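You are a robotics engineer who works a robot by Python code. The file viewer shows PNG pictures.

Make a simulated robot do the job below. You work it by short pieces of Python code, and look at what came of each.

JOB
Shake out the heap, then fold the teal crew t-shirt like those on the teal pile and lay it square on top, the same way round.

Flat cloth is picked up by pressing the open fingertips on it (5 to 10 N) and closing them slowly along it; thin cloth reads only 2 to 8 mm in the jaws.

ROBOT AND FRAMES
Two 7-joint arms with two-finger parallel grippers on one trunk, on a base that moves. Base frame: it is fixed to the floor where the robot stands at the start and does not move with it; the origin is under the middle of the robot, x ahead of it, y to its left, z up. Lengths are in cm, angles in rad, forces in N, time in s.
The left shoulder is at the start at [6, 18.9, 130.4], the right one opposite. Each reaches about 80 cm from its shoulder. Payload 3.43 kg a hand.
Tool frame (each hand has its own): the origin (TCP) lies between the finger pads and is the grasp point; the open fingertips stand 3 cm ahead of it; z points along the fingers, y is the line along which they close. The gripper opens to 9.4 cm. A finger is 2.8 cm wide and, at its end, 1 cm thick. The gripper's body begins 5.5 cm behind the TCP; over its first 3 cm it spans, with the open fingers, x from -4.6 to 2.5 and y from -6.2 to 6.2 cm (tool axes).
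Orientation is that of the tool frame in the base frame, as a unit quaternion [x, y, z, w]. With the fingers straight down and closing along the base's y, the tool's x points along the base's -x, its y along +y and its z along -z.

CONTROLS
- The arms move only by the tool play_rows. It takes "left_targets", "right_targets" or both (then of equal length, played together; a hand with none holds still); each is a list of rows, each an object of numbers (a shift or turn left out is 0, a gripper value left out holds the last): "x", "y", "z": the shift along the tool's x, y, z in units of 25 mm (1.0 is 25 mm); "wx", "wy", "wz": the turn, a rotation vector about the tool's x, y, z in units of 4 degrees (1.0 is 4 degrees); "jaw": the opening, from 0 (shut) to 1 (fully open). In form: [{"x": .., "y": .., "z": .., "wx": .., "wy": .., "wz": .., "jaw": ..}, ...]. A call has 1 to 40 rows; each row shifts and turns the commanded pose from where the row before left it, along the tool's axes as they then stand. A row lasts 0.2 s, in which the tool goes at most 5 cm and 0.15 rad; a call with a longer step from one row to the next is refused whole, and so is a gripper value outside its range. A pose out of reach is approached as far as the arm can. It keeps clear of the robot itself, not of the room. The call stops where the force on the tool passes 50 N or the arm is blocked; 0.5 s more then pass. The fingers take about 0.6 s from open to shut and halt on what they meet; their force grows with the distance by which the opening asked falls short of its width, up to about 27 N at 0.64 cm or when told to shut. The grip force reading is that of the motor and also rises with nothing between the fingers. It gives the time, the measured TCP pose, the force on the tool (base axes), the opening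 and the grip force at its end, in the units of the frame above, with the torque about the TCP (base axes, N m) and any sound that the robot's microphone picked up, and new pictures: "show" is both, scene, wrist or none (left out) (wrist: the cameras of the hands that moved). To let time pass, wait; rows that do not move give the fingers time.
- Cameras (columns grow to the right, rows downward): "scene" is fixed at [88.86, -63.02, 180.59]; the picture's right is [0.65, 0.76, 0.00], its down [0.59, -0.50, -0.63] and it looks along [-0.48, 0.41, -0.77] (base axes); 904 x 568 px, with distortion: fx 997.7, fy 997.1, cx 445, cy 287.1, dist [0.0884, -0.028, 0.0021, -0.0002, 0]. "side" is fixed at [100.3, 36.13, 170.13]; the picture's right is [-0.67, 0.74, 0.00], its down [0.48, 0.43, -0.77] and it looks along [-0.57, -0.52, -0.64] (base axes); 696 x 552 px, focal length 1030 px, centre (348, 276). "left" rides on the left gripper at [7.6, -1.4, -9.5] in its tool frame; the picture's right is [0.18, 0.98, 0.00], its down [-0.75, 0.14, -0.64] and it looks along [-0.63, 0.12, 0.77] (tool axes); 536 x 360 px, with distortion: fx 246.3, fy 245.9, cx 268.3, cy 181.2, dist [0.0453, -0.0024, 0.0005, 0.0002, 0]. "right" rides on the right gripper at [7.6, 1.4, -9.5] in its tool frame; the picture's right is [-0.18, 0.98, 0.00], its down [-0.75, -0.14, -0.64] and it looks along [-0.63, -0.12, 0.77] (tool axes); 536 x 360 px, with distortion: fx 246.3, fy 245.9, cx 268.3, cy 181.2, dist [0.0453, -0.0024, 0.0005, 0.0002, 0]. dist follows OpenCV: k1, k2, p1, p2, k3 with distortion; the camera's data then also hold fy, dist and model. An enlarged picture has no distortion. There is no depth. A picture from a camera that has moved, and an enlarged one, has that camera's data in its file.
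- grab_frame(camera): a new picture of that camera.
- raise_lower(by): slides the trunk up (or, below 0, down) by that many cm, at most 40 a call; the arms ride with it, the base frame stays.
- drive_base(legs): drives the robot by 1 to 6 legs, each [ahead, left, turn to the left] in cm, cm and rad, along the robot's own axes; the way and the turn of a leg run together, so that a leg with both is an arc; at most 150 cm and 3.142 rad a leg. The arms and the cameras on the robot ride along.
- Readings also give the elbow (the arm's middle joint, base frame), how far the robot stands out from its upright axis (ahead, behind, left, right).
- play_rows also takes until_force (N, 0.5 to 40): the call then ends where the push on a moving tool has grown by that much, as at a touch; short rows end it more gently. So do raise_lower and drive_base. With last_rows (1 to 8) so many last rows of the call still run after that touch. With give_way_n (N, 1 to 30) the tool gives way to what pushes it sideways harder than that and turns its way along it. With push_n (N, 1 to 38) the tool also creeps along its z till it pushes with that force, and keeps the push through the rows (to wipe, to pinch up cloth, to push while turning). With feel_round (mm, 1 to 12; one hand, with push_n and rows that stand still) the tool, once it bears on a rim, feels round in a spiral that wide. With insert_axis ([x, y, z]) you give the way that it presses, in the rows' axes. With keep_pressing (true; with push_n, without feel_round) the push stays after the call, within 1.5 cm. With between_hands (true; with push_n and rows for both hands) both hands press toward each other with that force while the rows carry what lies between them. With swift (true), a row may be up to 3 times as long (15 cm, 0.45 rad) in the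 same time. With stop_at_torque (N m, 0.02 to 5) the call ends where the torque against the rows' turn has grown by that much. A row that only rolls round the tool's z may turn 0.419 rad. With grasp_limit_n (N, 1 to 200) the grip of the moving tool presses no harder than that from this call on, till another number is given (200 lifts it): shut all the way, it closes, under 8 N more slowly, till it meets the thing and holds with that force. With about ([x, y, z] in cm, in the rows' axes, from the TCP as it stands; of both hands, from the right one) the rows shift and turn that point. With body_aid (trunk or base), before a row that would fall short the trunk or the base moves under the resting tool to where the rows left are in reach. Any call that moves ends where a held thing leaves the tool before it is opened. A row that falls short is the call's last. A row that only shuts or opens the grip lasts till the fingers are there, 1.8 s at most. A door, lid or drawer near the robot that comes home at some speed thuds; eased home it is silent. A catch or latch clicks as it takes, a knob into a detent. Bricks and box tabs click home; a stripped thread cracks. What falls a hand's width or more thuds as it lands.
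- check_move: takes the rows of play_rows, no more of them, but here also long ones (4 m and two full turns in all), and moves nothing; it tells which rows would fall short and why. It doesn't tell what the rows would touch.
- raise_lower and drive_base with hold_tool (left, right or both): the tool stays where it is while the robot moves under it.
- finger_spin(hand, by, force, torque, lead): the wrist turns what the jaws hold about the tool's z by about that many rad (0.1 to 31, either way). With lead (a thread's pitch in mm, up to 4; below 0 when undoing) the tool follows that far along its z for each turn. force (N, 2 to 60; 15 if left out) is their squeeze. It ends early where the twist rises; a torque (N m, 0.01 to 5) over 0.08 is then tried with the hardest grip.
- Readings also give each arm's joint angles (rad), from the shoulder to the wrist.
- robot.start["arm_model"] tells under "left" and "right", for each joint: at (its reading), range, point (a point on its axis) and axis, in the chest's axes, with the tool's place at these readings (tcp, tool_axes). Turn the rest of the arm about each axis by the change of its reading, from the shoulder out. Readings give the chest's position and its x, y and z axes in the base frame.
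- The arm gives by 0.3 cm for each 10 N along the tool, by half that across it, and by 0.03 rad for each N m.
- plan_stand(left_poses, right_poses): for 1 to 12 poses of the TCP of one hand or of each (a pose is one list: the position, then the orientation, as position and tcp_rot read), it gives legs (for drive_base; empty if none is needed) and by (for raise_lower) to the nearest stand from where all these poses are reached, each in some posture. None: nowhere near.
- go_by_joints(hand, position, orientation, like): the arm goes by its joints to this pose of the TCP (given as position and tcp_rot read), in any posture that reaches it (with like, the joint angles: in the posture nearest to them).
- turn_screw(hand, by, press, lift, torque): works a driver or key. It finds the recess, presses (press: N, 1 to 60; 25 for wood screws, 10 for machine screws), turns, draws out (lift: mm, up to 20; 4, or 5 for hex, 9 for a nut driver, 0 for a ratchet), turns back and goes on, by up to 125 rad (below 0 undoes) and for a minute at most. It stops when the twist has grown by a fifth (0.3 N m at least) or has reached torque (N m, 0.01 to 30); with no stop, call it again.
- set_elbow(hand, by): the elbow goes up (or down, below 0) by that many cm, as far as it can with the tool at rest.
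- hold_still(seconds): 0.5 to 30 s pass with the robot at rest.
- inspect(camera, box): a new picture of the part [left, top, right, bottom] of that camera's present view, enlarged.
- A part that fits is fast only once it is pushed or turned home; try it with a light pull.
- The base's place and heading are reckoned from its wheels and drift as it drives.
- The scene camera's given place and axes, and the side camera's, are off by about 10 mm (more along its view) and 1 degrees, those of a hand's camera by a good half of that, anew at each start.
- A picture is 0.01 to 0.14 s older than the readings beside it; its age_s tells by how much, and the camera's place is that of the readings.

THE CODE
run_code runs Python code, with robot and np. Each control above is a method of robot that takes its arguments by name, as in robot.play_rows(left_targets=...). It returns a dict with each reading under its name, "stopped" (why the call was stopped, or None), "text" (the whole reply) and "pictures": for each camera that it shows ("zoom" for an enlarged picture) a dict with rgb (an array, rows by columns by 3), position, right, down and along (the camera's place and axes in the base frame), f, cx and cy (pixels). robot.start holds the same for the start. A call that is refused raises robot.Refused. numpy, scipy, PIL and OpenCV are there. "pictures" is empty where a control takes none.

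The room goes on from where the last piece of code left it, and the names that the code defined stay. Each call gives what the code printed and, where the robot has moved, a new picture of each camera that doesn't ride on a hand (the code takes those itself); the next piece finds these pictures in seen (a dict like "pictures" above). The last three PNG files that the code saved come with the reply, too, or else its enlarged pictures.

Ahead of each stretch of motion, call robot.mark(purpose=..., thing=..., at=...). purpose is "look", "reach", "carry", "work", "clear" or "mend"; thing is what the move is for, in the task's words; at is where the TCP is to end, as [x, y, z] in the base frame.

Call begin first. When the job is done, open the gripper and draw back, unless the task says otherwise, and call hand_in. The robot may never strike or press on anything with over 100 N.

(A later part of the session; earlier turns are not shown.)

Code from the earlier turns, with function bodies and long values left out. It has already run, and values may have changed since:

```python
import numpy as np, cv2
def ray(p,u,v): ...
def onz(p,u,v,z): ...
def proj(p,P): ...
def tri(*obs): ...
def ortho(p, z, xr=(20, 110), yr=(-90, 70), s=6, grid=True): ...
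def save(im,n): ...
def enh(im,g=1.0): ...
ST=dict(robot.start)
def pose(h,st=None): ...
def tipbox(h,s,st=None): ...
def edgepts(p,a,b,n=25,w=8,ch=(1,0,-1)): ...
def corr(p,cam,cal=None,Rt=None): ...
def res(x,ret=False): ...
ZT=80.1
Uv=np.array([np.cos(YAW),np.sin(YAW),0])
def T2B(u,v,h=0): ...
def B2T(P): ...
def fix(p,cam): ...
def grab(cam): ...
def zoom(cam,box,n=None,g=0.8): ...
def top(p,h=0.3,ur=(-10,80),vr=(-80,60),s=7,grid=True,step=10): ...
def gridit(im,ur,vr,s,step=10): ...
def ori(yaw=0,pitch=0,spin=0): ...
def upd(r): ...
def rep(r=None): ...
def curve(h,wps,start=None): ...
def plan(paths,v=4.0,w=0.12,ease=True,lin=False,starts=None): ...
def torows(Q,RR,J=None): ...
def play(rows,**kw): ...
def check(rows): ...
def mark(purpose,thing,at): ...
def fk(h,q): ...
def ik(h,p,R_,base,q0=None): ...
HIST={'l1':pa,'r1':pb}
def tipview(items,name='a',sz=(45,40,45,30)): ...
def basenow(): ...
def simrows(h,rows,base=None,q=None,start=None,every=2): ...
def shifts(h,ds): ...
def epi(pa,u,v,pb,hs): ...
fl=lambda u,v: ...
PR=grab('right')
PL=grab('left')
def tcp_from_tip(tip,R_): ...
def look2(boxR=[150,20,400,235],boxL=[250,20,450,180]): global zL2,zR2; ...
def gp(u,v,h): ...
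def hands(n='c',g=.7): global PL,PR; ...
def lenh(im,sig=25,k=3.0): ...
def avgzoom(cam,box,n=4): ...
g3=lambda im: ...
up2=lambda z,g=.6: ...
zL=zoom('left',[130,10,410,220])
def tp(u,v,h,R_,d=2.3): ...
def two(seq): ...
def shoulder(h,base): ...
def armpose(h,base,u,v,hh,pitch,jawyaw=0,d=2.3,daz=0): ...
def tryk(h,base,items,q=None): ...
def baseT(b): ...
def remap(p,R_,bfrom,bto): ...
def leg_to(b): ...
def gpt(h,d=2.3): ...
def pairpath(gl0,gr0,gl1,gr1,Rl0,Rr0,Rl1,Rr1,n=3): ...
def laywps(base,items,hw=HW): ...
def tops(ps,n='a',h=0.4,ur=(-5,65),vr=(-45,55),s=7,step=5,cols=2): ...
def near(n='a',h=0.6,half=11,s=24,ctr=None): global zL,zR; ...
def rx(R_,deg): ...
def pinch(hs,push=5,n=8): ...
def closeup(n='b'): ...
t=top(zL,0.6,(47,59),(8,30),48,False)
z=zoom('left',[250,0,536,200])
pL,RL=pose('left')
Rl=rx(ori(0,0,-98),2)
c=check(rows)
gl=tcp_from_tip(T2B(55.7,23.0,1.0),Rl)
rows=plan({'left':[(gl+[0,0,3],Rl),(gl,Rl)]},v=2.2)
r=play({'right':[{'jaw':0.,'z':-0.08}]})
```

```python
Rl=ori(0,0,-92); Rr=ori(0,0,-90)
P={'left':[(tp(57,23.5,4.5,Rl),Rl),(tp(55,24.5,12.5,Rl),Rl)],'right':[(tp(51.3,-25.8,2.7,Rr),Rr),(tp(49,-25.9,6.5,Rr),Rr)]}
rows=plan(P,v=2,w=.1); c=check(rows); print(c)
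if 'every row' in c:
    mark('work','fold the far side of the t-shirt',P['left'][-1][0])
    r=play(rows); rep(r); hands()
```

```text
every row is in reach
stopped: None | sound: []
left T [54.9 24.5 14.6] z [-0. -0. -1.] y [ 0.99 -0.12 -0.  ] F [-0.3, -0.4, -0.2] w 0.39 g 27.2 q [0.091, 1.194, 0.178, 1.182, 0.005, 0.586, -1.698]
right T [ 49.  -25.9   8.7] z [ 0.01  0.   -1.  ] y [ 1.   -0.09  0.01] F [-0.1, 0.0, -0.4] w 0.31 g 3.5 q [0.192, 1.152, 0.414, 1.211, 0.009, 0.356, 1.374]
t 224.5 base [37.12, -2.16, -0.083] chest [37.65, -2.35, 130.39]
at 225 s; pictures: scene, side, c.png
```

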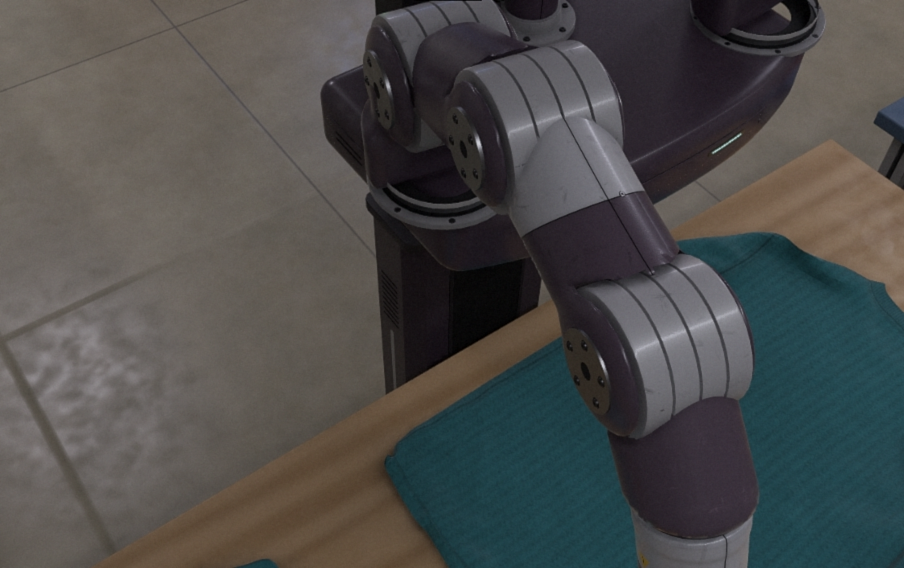

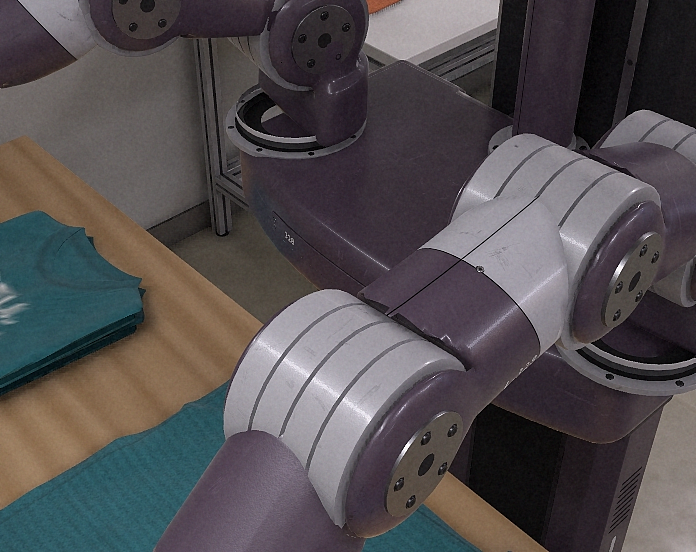

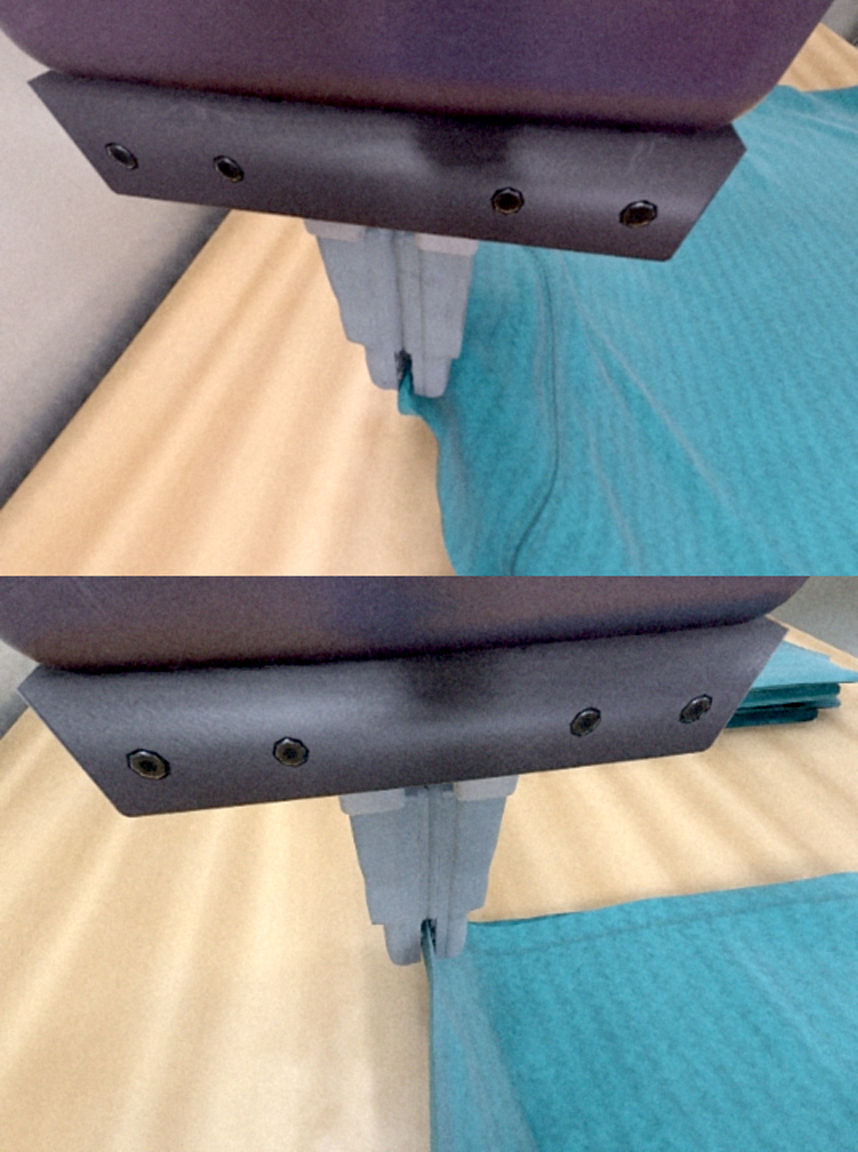

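```python
un=lambda u,v:(535-u/1.6,359-v/1.6)
g=B2T(gpt('left',3.0))
for uv in((553,350),(555,430),(545,500),(515,560)):
    print(uv,[(B2T(onz(PL,*un(*uv),ZT+h)).round(1).tolist(),round(float(np.linalg.norm(B2T(onz(PL,*un(*uv),ZT+h))-g)),1)) for h in(1,2.5,4,5.5)])
z=zoom('left',[100,0,340,220]); save(up2(z,.8),'a')
```

```text
(553, 350) [([47.6, 17.0, 1.0], 15.0), ([48.0, 17.9, 2.5], 13.2), ([48.4, 18.9, 4.0], 11.5), ([48.8, 19.9, 5.5], 9.8)]
(555, 430) [([47.8, 22.4, 1.0], 13.0), ([48.2, 23.0, 2.5], 11.5), ([48.6, 23.6, 4.0], 10.0), ([49.0, 24.3, 5.5], 8.6)]
(545, 500) [([48.5, 26.2, 1.0], 12.5), ([48.9, 26.5, 2.5], 11.2), ([49.2, 26.9, 4.0], 9.9), ([49.6, 27.3, 5.5], 8.6)]
(515, 560) [([50.1, 29.0, 1.0], 12.5), ([50.3, 29.2, 2.5], 11.3), ([50.6, 29.4, 4.0], 10.1), ([50.8, 29.5, 5.5], 9.0)]
at 225 s; pictures: a.png
```

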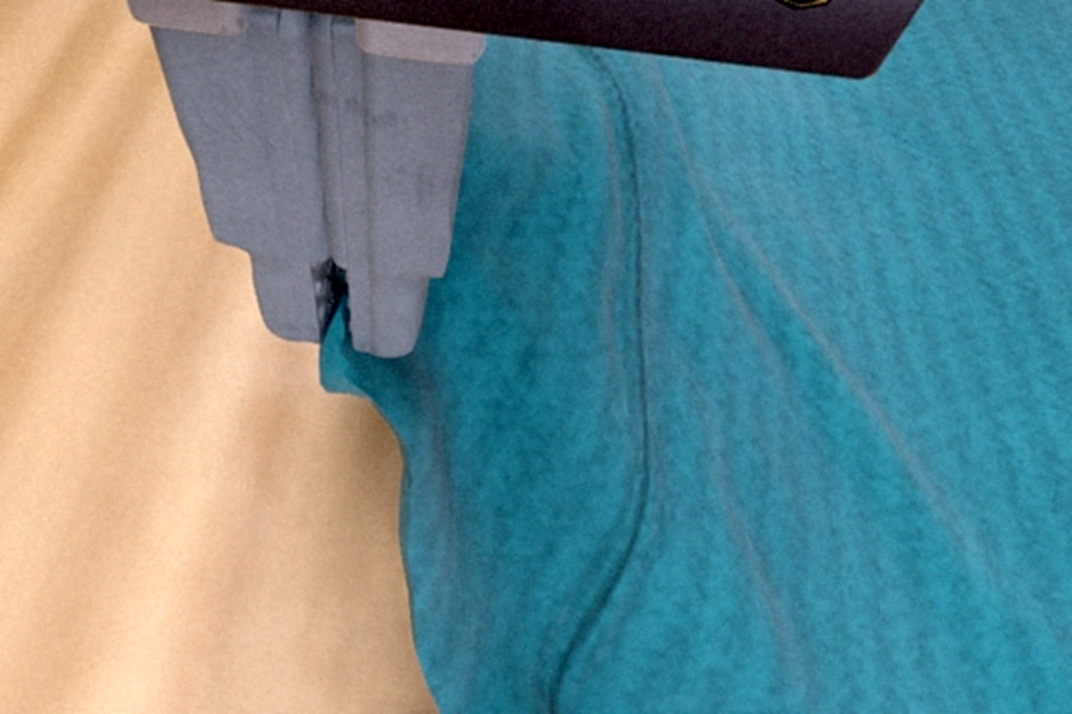

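```python
def t3(u,v,h,R_): return (tp(u,v,h,R_,3.0),R_)
P={'left':[t3(49,24.5,15.5,ori(0,0,-90)),t3(41,24.5,16.2,ori(0,2,-90)),t3(33.5,24.5,12.5,ori(0,5,-90)),t3(28.8,24.5,4.2,ori(0,8,-90))],
   'right':[t3(46.3,-25.9,7.1,ori(0,2,-90)),t3(42.7,-25.9,7.5,ori(0,6,-90)),t3(39.6,-25.9,5.9,ori(0,12,-90)),t3(38.0,-25.9,3.2,ori(0,20,-90))]}
rows=plan(P,v=2.4,w=.1); c=check(rows); print(len(rows['left']),c); simrows('left',rows['left'],every=4); simrows('right',rows['right'],every=4)
if 'every row' in c:
    mark('work','fold the far side of the t-shirt',P['left'][-1][0])
    r=play(rows); rep(r); hands(); S=grab('side');SC=grab('scene'); tops([PL,PR,SC,S],h=1.0)
```

```text
16 left hand would fall short: row 13, 14, 15, 16 (row 13: joint 3 at its end (1 is at the shoulder); short by 1.0 cm and 0.0 rad; another posture of the arm reaches the last pose; with body_aid the robot looks for a place from which the rows are in reach)
right hand would fall short: row 12 (row 12: joint 3 at its end (1 is at the shoulder); short by 0.4 cm and 0.017 rad; another posture of the arm reaches the last pose; with body_aid the robot looks for a place from which the rows are in reach)
0 [54. 24. 15.] [ 0.08  1.17  0.19  1.21  0.    0.58 -1.69] 0.0
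4 [46. 25. 19.] [ 0.1   0.85  0.34  1.61  0.    0.34 -1.68] 0.0
8 [37. 24. 18.] [ 0.14  0.74  0.38  2.01 -0.15 -0.05 -1.56] 0.0
12 [31. 24. 12.] [ 0.19  0.86  0.59  2.03 -0.05 -0.45 -1.72] 0.0
15 [28. 24.  7.] [ 0.21  1.03  0.66  1.92 -0.05 -0.6  -1.75] 0.0
0 [ 49. -26.   9.] [0.2  1.14 0.42 1.22 0.01 0.34 1.36] 0.0
4 [ 45. -26.  10.] [0.22 0.99 0.54 1.41 0.08 0.16 1.27] 0.0
8 [ 41. -26.  10.] [0.27 0.58 1.26 1.08 0.5  0.08 0.82] 0.0
12 [ 38. -26.   8.] [ 0.32  0.47  1.63  0.87  2.42  0.13 -1.15] 0.0
15 [ 37. -26.   6.] [ 0.34  0.55  1.63  0.88  2.71  0.28 -1.47] 0.0
at 225 s; pictures: scene, side
```

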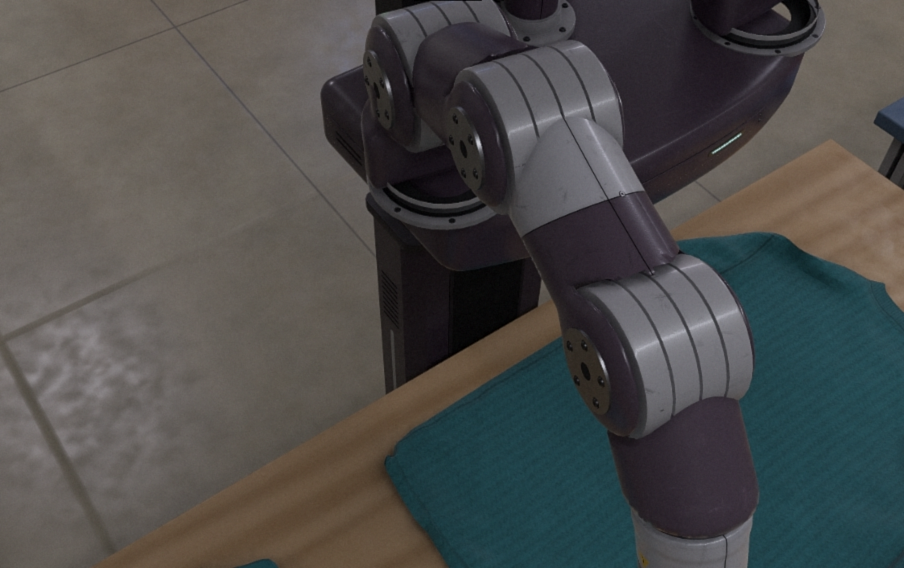

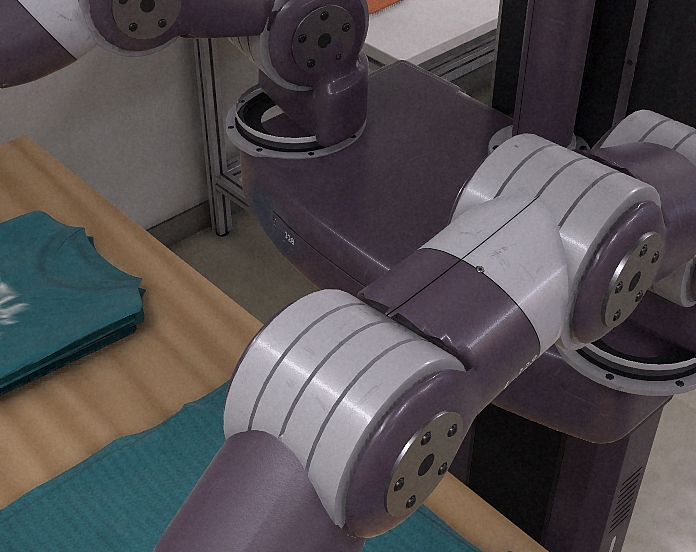

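```python
print(basenow(), ST['left_joint angles'], ST['right_joint angles'])
hands('c')
sc=grab('scene'); sd=grab('side')
save(np.hstack([enh(sc['rgb'],.8)[:552],enh(sd['rgb'],.8)]),'a')
```

```text
(np.float64(0.3577726958201666), np.float64(1.0811467617114572), np.float64(0.4583662361046582), 130.39) [0.091, 1.194, 0.178, 1.182, 0.005, 0.586, -1.698] [0.192, 1.152, 0.414, 1.211, 0.009, 0.356, 1.374]
at 225 s; pictures: c.png, a.png
```

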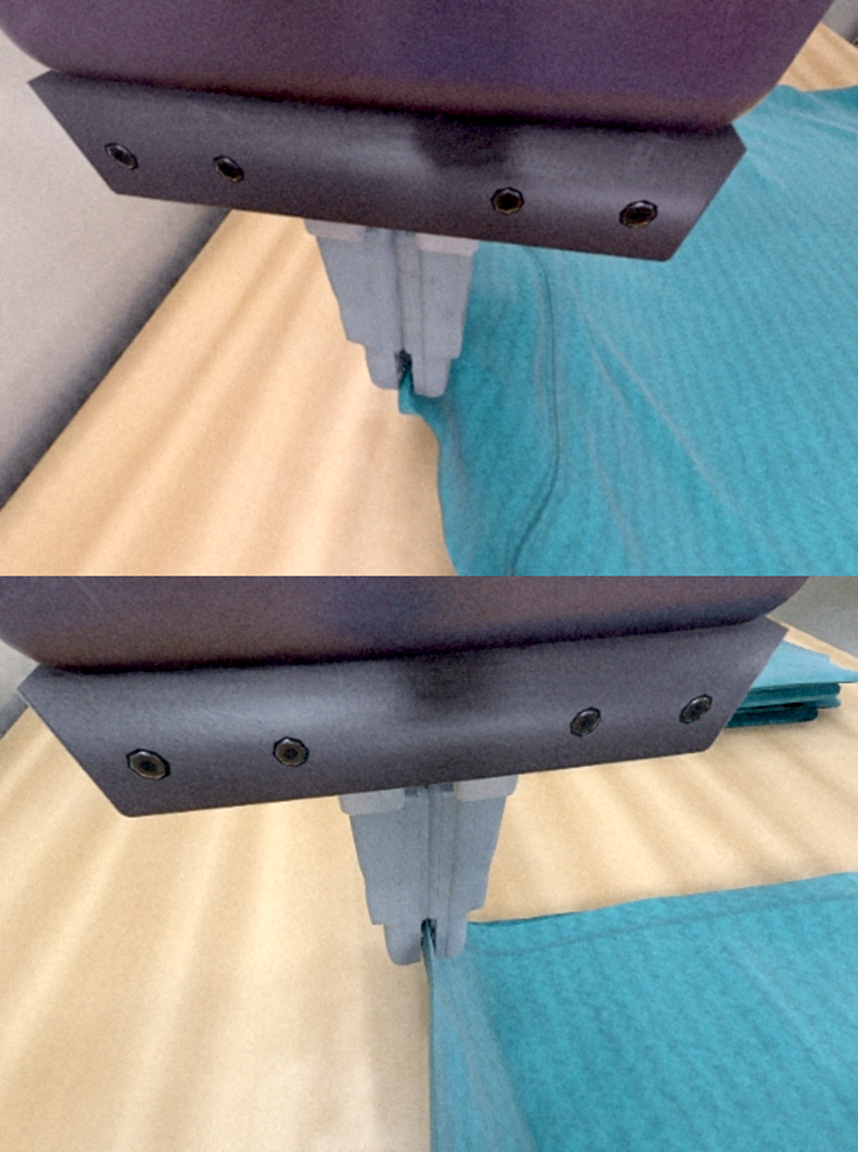

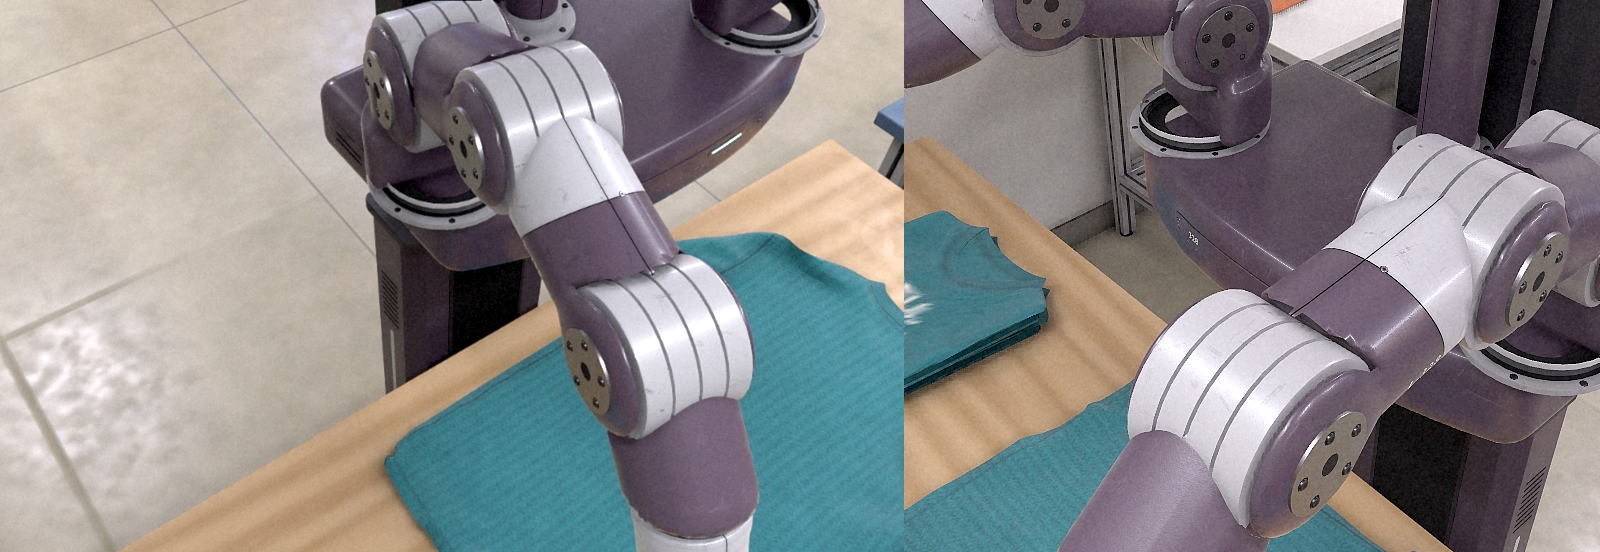

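```python
b0=basenow(); b1=(b0[0]-12,b0[1],b0[2],b0[3])
Rl=ori(0,0,-92);Rr=ori(0,0,-90)
rows1=plan({'left':[t3(52.6,24.5,13.8,Rl),t3(50,24.5,15.0,Rl)],'right':[t3(46.8,-25.9,6.8,Rr),t3(44.3,-25.9,7.2,Rr)]},v=2.5)
print(check(rows1))
for h,q,its in (('left',ST['left_joint angles'],[(38,24.5,15,0),(33,24.5,11.8,0),(28.8,24.5,4.2,0),(28.8,24.5,4.2,8)]),('right',ST['right_joint angles'],[(44.3,-25.9,7.2,0),(41.5,-25.9,6.9,0),(38,-25.9,3.2,0),(38,-25.9,3.2,10)])):
    for u,v,hh,pt in its:
        p,R_=t3(u,v,hh,ori(0,pt,-91)); q,e=ik(h,p,R_,b1,q); print(h,u,hh,pt,q.round(2),round(e,2))
```

```text
every row is in reach
left 38 15 0 [ 0.09  0.97  0.27  1.45 -0.    0.45 -1.69] 0.0
left 33 11.8 0 [ 0.1   0.93  0.37  1.58 -0.    0.26 -1.7 ] 0.0
left 28.8 4.2 0 [ 0.12  1.09  0.46  1.54 -0.01  0.06 -1.7 ] 0.0
left 28.8 4.2 8 [ 0.13  1.05  0.53  1.61 -0.1  -0.19 -1.63] 0.0
right 44.3 7.2 0 [0.17 1.37 0.21 0.91 0.   0.65 1.42] 0.0
right 41.5 6.9 0 [0.18 1.26 0.3  1.05 0.   0.54 1.41] 0.0
right 38 3.2 0 [0.19 1.28 0.37 1.1  0.   0.4  1.4 ] 0.0
right 38 3.2 10 [0.21 1.1  0.66 1.08 0.27 0.13 1.11] 0.0
at 225 s; pictures: scene, side
```

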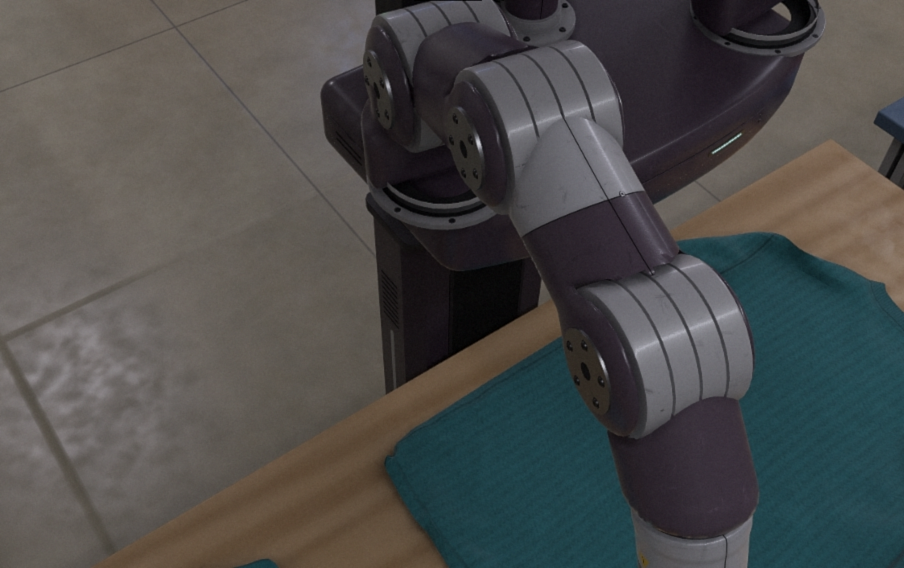

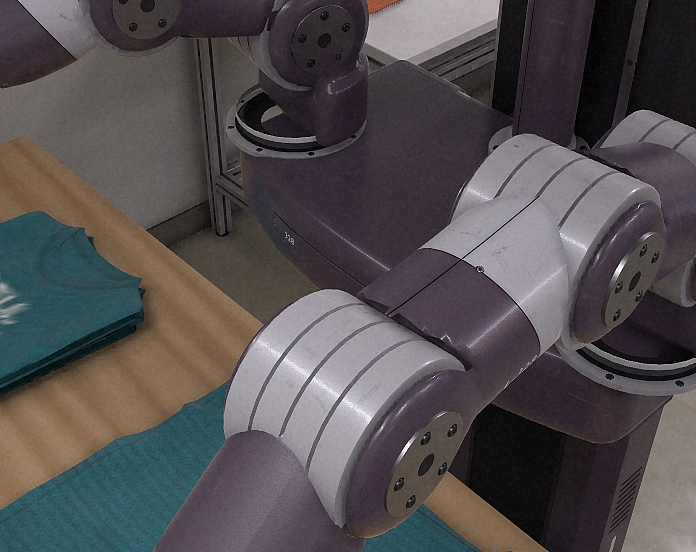

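```python
mark('work','far side of the teal t-shirt',T2B(29,24.5,7.2))
rows1=plan({'left':[t3(52.8,24.5,13.5,Rl),t3(50.5,24.5,14.5,Rl)],'right':[t3(46.6,-25.9,6.8,Rr),t3(43.8,-25.9,7.1,Rr)]},v=2.5)
t=check(rows1); print(t)
if 'every row' in t:
    r=play(rows1); rep(r)
    if not r['stopped']:
        r=upd(robot.drive_base(legs=[[-14,0,0]],hold_tool='right')); rep(r)
print(basenow())
hands('c')
```

```text
every row is in reach
stopped: None | sound: []
left T [50.5 24.5 17.4] z [-0. -0. -1.] y [ 0.99 -0.13  0.  ] F [-0.2, 0.0, -0.4] w 0.39 g 27.5 q [0.099, 0.983, 0.272, 1.428, 0.003, 0.457, -1.716]
right T [ 43.9 -25.9  10.1] z [-0.   -0.01 -1.  ] y [ 1.   -0.09 -0.  ] F [0.1, 0.1, -0.2] w 0.31 g 3.2 q [0.215, 0.99, 0.525, 1.415, -0.03, 0.208, 1.391]
t 226.0 base [37.12, -2.16, -0.083] chest [37.64, -2.34, 130.39]
stopped: None | sound: []
left T [36.1 24.4 17.5] z [ 0. -0. -1.] y [ 0.99 -0.13  0.  ] F [0.2, -0.2, 0.1] w 0.39 g 27.1 q [0.099, 0.981, 0.272, 1.429, 0.003, 0.456, -1.716]
right T [ 43.4 -26.   10.1] z [-0. -0. -1.] y [ 1.   -0.09 -0.  ] F [-0.1, 0.2, -0.2] w 0.31 g 3.7 q [0.159, 1.435, 0.164, 0.81, -0.003, 0.731, 1.417]
t 229.4 base [23.36, -0.86, -0.09] chest [23.26, -1.09, 130.38]
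(np.float64(-14.087188429836171), np.float64(1.028249897180598), np.float64(0.05729577951308237), 130.38)
at 230 s; pictures: scene, side, c.png
```

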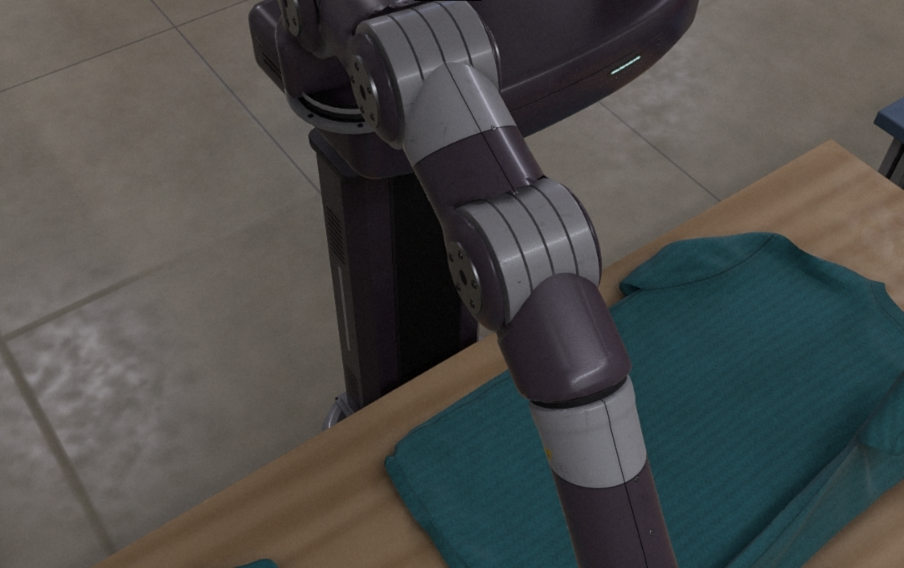

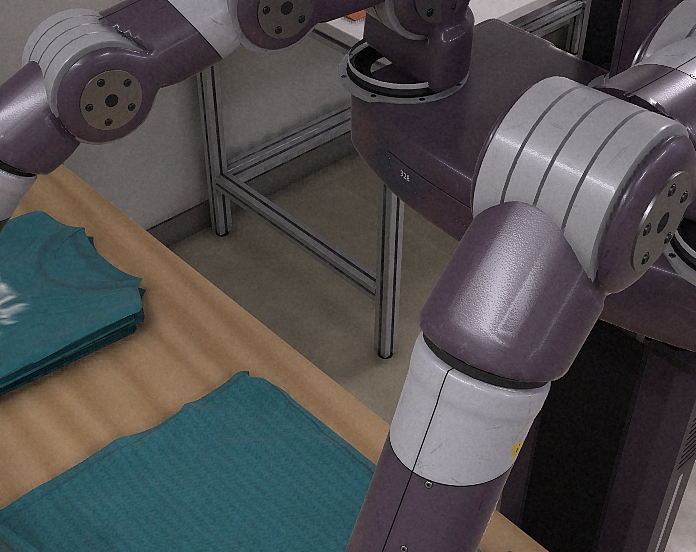

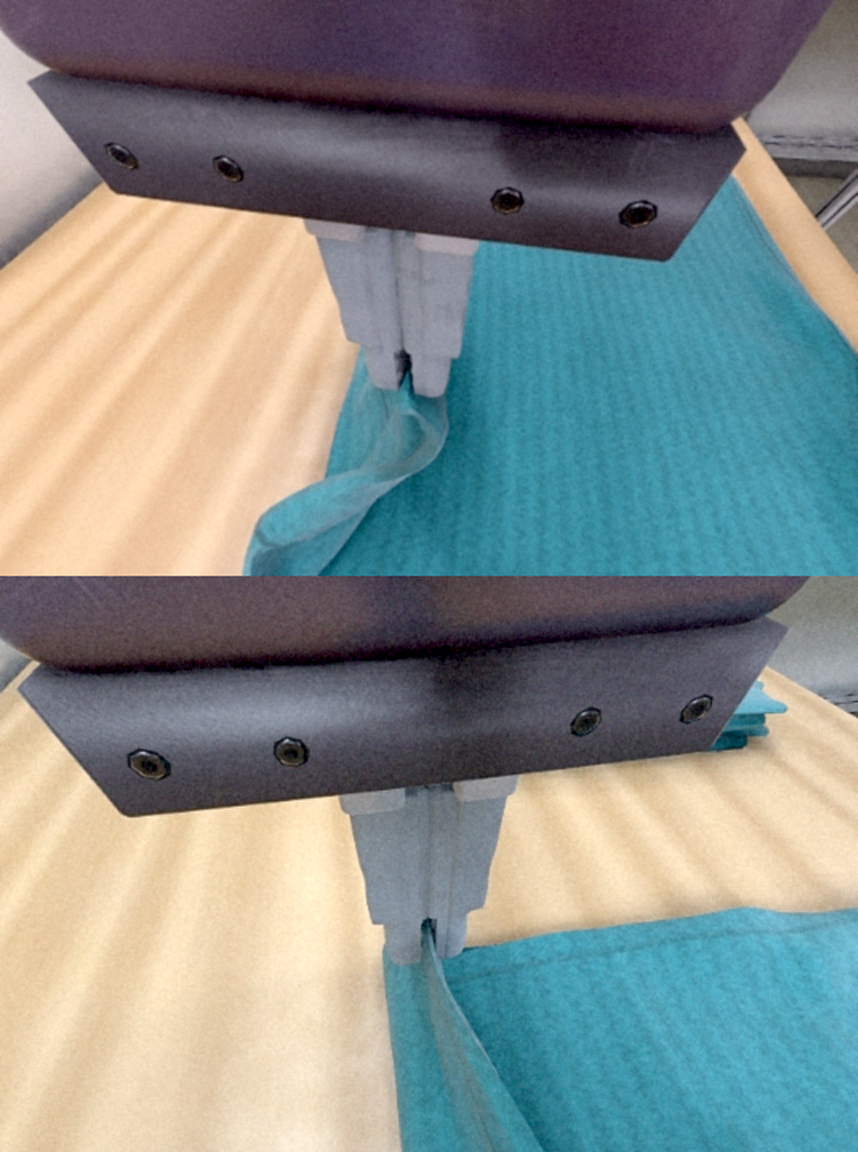

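```python
sc=grab('scene')
tops([PL,PR,sc,grab('side')],'a',h=0.8,ur=(0,60),vr=(-40,45),s=8)
```

```text
at 230 s; pictures: a.png
```

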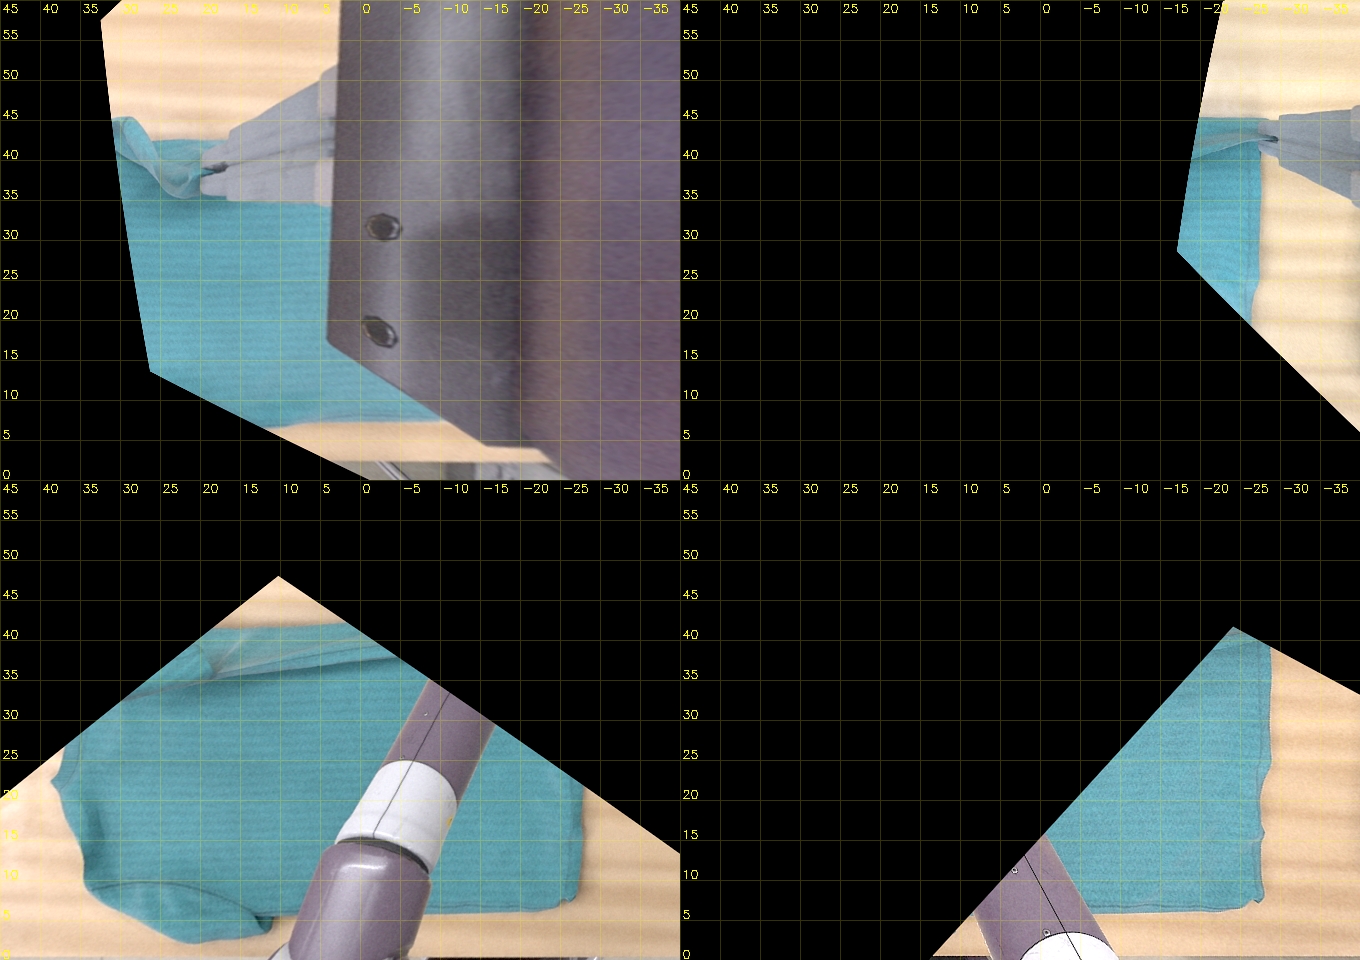

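```python
Rl=pose('left')[1];Rr=pose('right')[1]
rows=plan({'left':[t3(36.8,24.5,9.8,Rl)],'right':[t3(41.6,-25.9,5.6,Rr)]},v=1.8)
t=check(rows); print(t)
if 'every row' in t: r=play(rows); rep(r)
hands('c'); sc=grab('scene')
tops([PL,PR,sc,grab('side')],'a',h=0.8,ur=(15,55),vr=(-40,45),s=9)
```

```text
every row is in reach
stopped: None | sound: []
left T [36.8 24.5 12.8] z [-0. -0. -1.] y [ 0.99 -0.13  0.  ] F [0.1, 0.0, -0.3] w 0.39 g 26.8 q [0.099, 1.126, 0.269, 1.309, 0.003, 0.433, -1.717]
right T [ 41.7 -25.9   8.6] z [-0. -0. -1.] y [ 1.   -0.09 -0.  ] F [0.1, 0.1, 0.0] w 0.31 g 3.2 q [0.161, 1.4, 0.22, 0.874, -0.005, 0.644, 1.417]
t 231.3 base [23.38, -0.86, -0.09] chest [23.36, -1.1, 130.39]
at 232 s; pictures: scene, side, c.png, a.png
```

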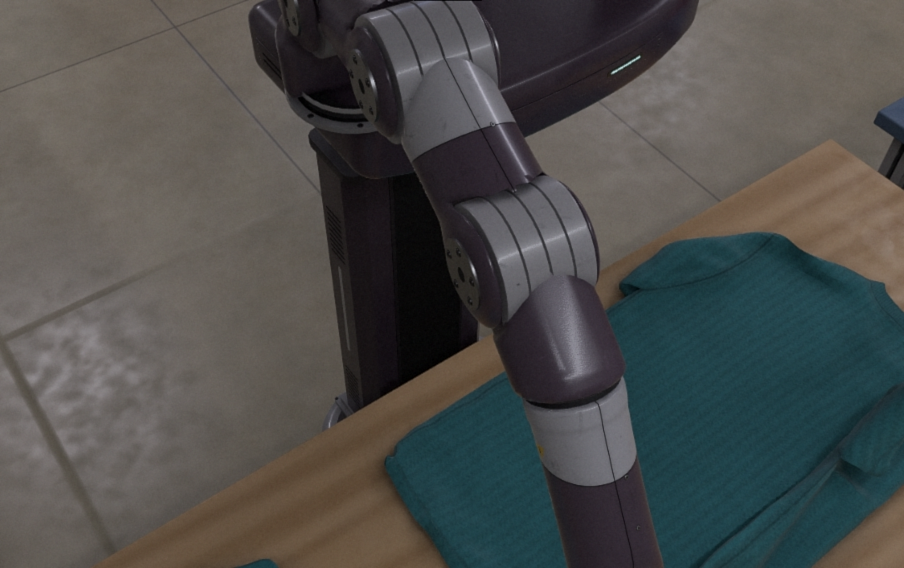

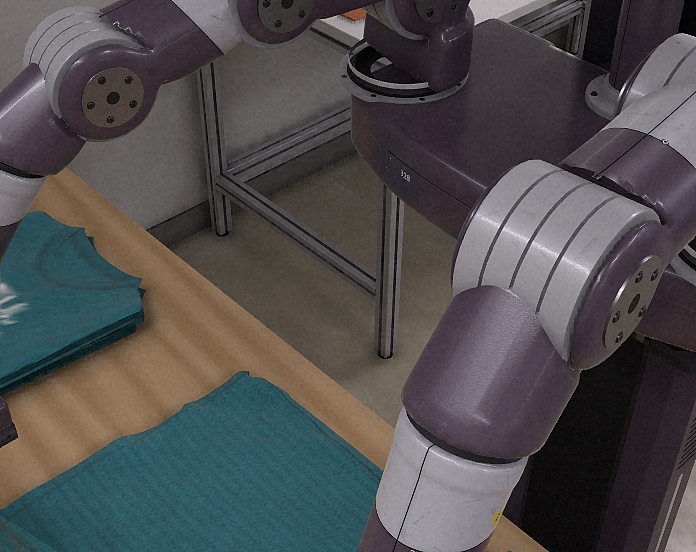

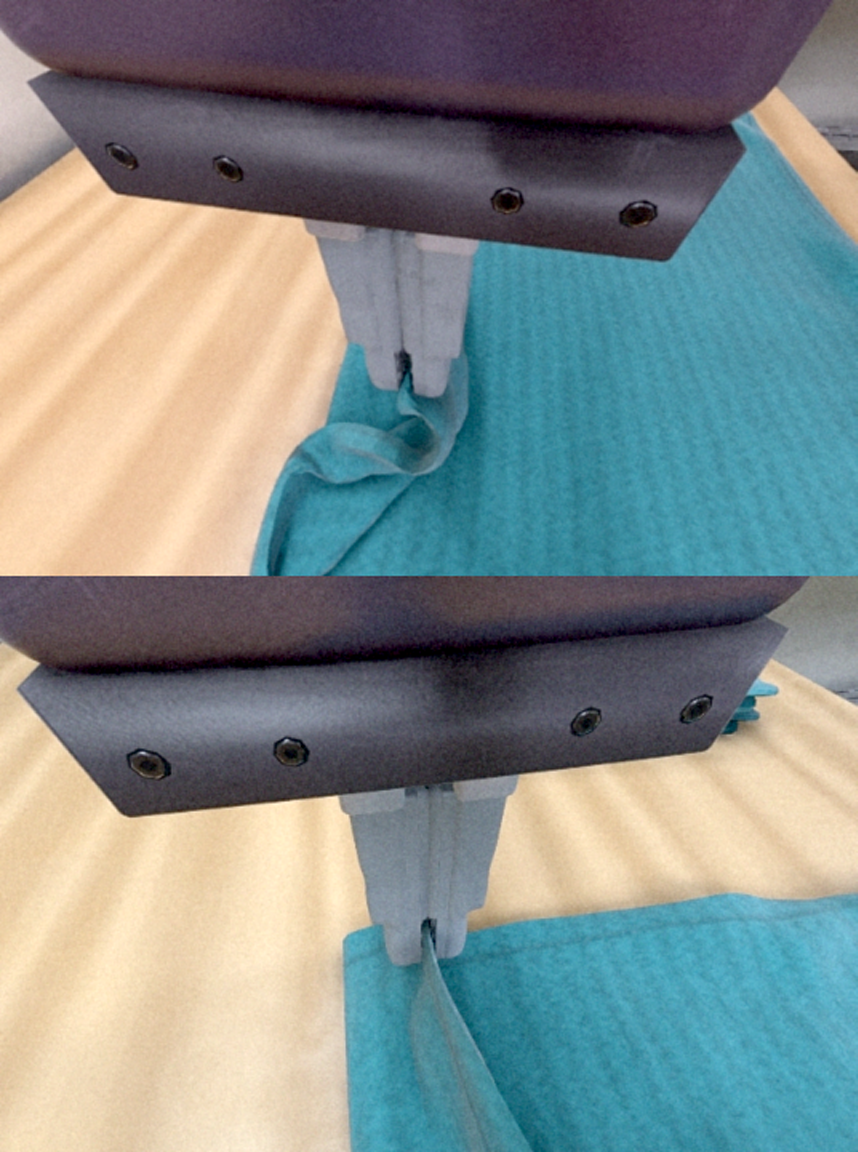

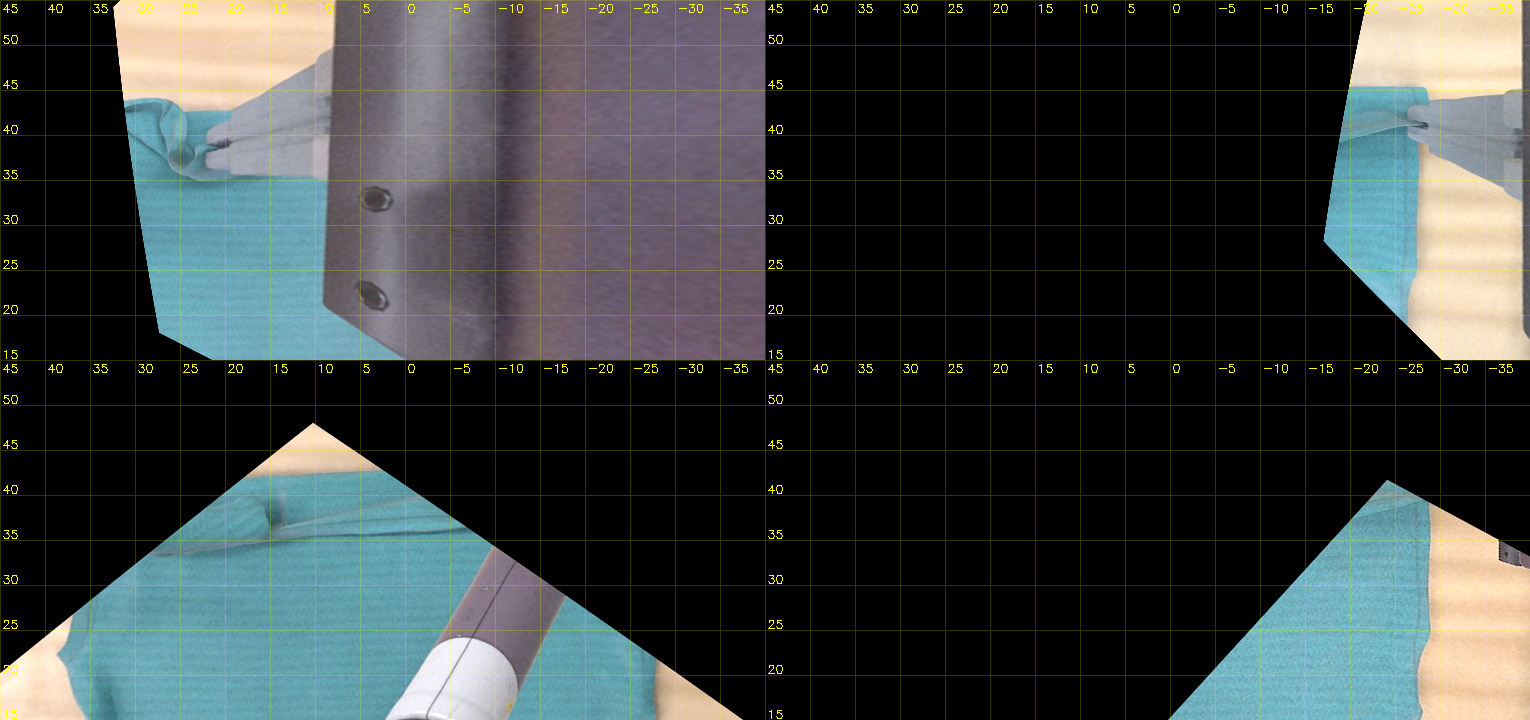

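```python
z1=zoom('left',[170,0,420,150]); z2=zoom('scene',[700,300,904,568])
a=enh(z1['rgb'][::-1,::-1],.7); b=lenh(z2['rgb']) if 'lenh' in globals() else enh(z2['rgb'],.7)
save(cv2.resize(a,None,fx=2,fy=2,interpolation=cv2.INTER_CUBIC),'a'); save(cv2.resize(b,None,fx=1.6,fy=1.6,interpolation=cv2.INTER_CUBIC),'b')
print(HIST.keys())
```

```text
dict_keys(['l1', 'r1', 'l2', 'pile1', 'l3', 'zR_sh', 'zL_sh', 'flat45', 'flat', 'pile2'])
at 232 s; pictures: a.png, b.png
```

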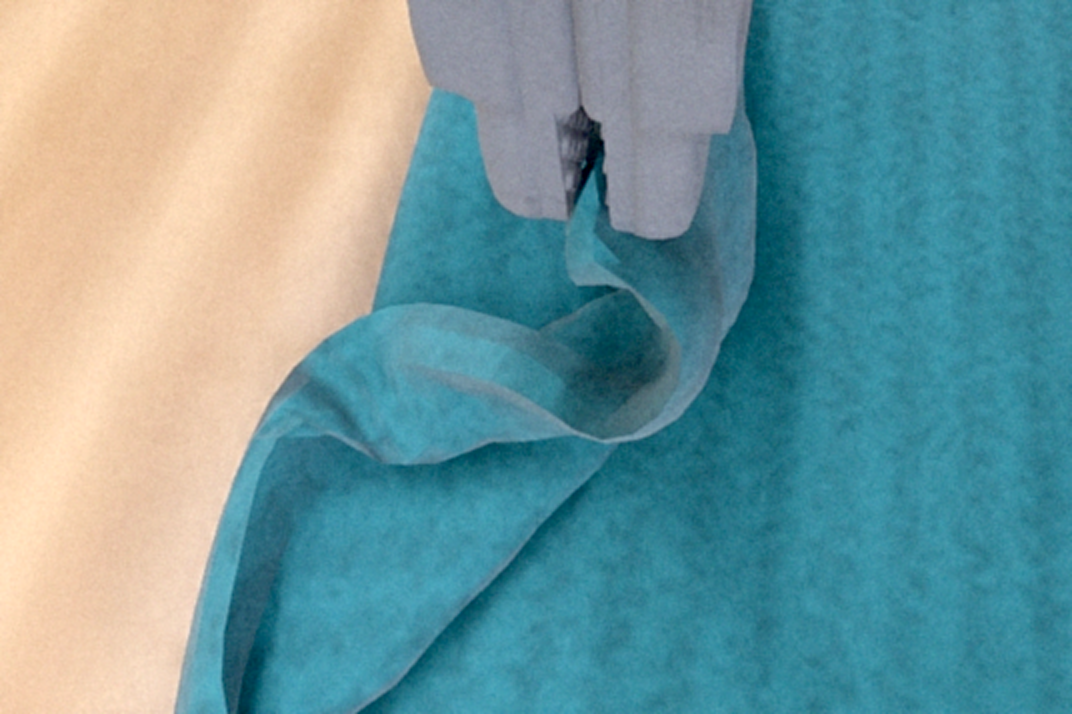

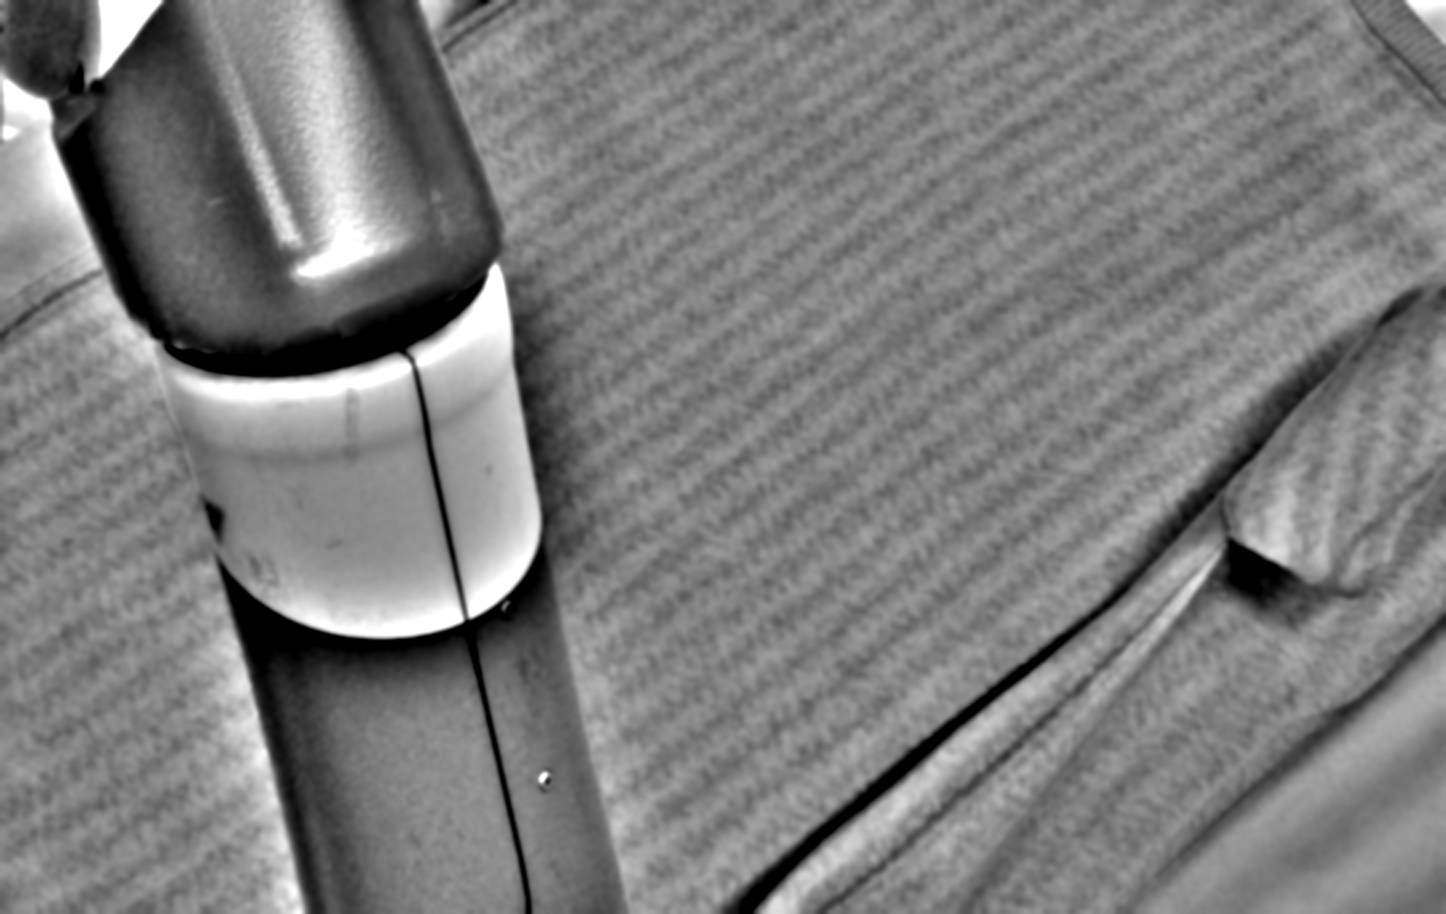

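```python
Rl=pose('left')[1];Rr=pose('right')[1]
rows=plan({'left':[t3(41,24.5,12.6,Rl),t3(45.6,24.5,14.6,Rl)]},v=3.0)
t=check(rows); print(t)
if 'every row' in t:
    mark('mend','far side fold of the teal t-shirt',T2B(45.6,24.5,17.6)); r=play(rows); rep(r)
hands('c'); sc=grab('scene')
tops([PL,PR,sc,grab('side')],'a',h=0.8,ur=(15,55),vr=(-40,45),s=9)
```

```text
every row is in reach
stopped: None | sound: []
left T [45.6 24.5 17.6] z [ 0. -0. -1.] y [ 0.99 -0.13  0.  ] F [-0.1, -0.3, 0.0] w 0.39 g 27.1 q [0.086, 1.312, 0.061, 0.942, 0.005, 0.82, -1.702]
right T [ 41.7 -25.9   8.6] z [-0. -0. -1.] y [ 1.   -0.09 -0.  ] F [0.1, 0.2, 0.0] w 0.31 g 3.1 q [0.161, 1.4, 0.22, 0.876, -0.005, 0.644, 1.417]
t 233.3 base [23.38, -0.86, -0.09] chest [23.39, -1.1, 130.39]
at 233 s; pictures: scene, side, c.png, a.png
```

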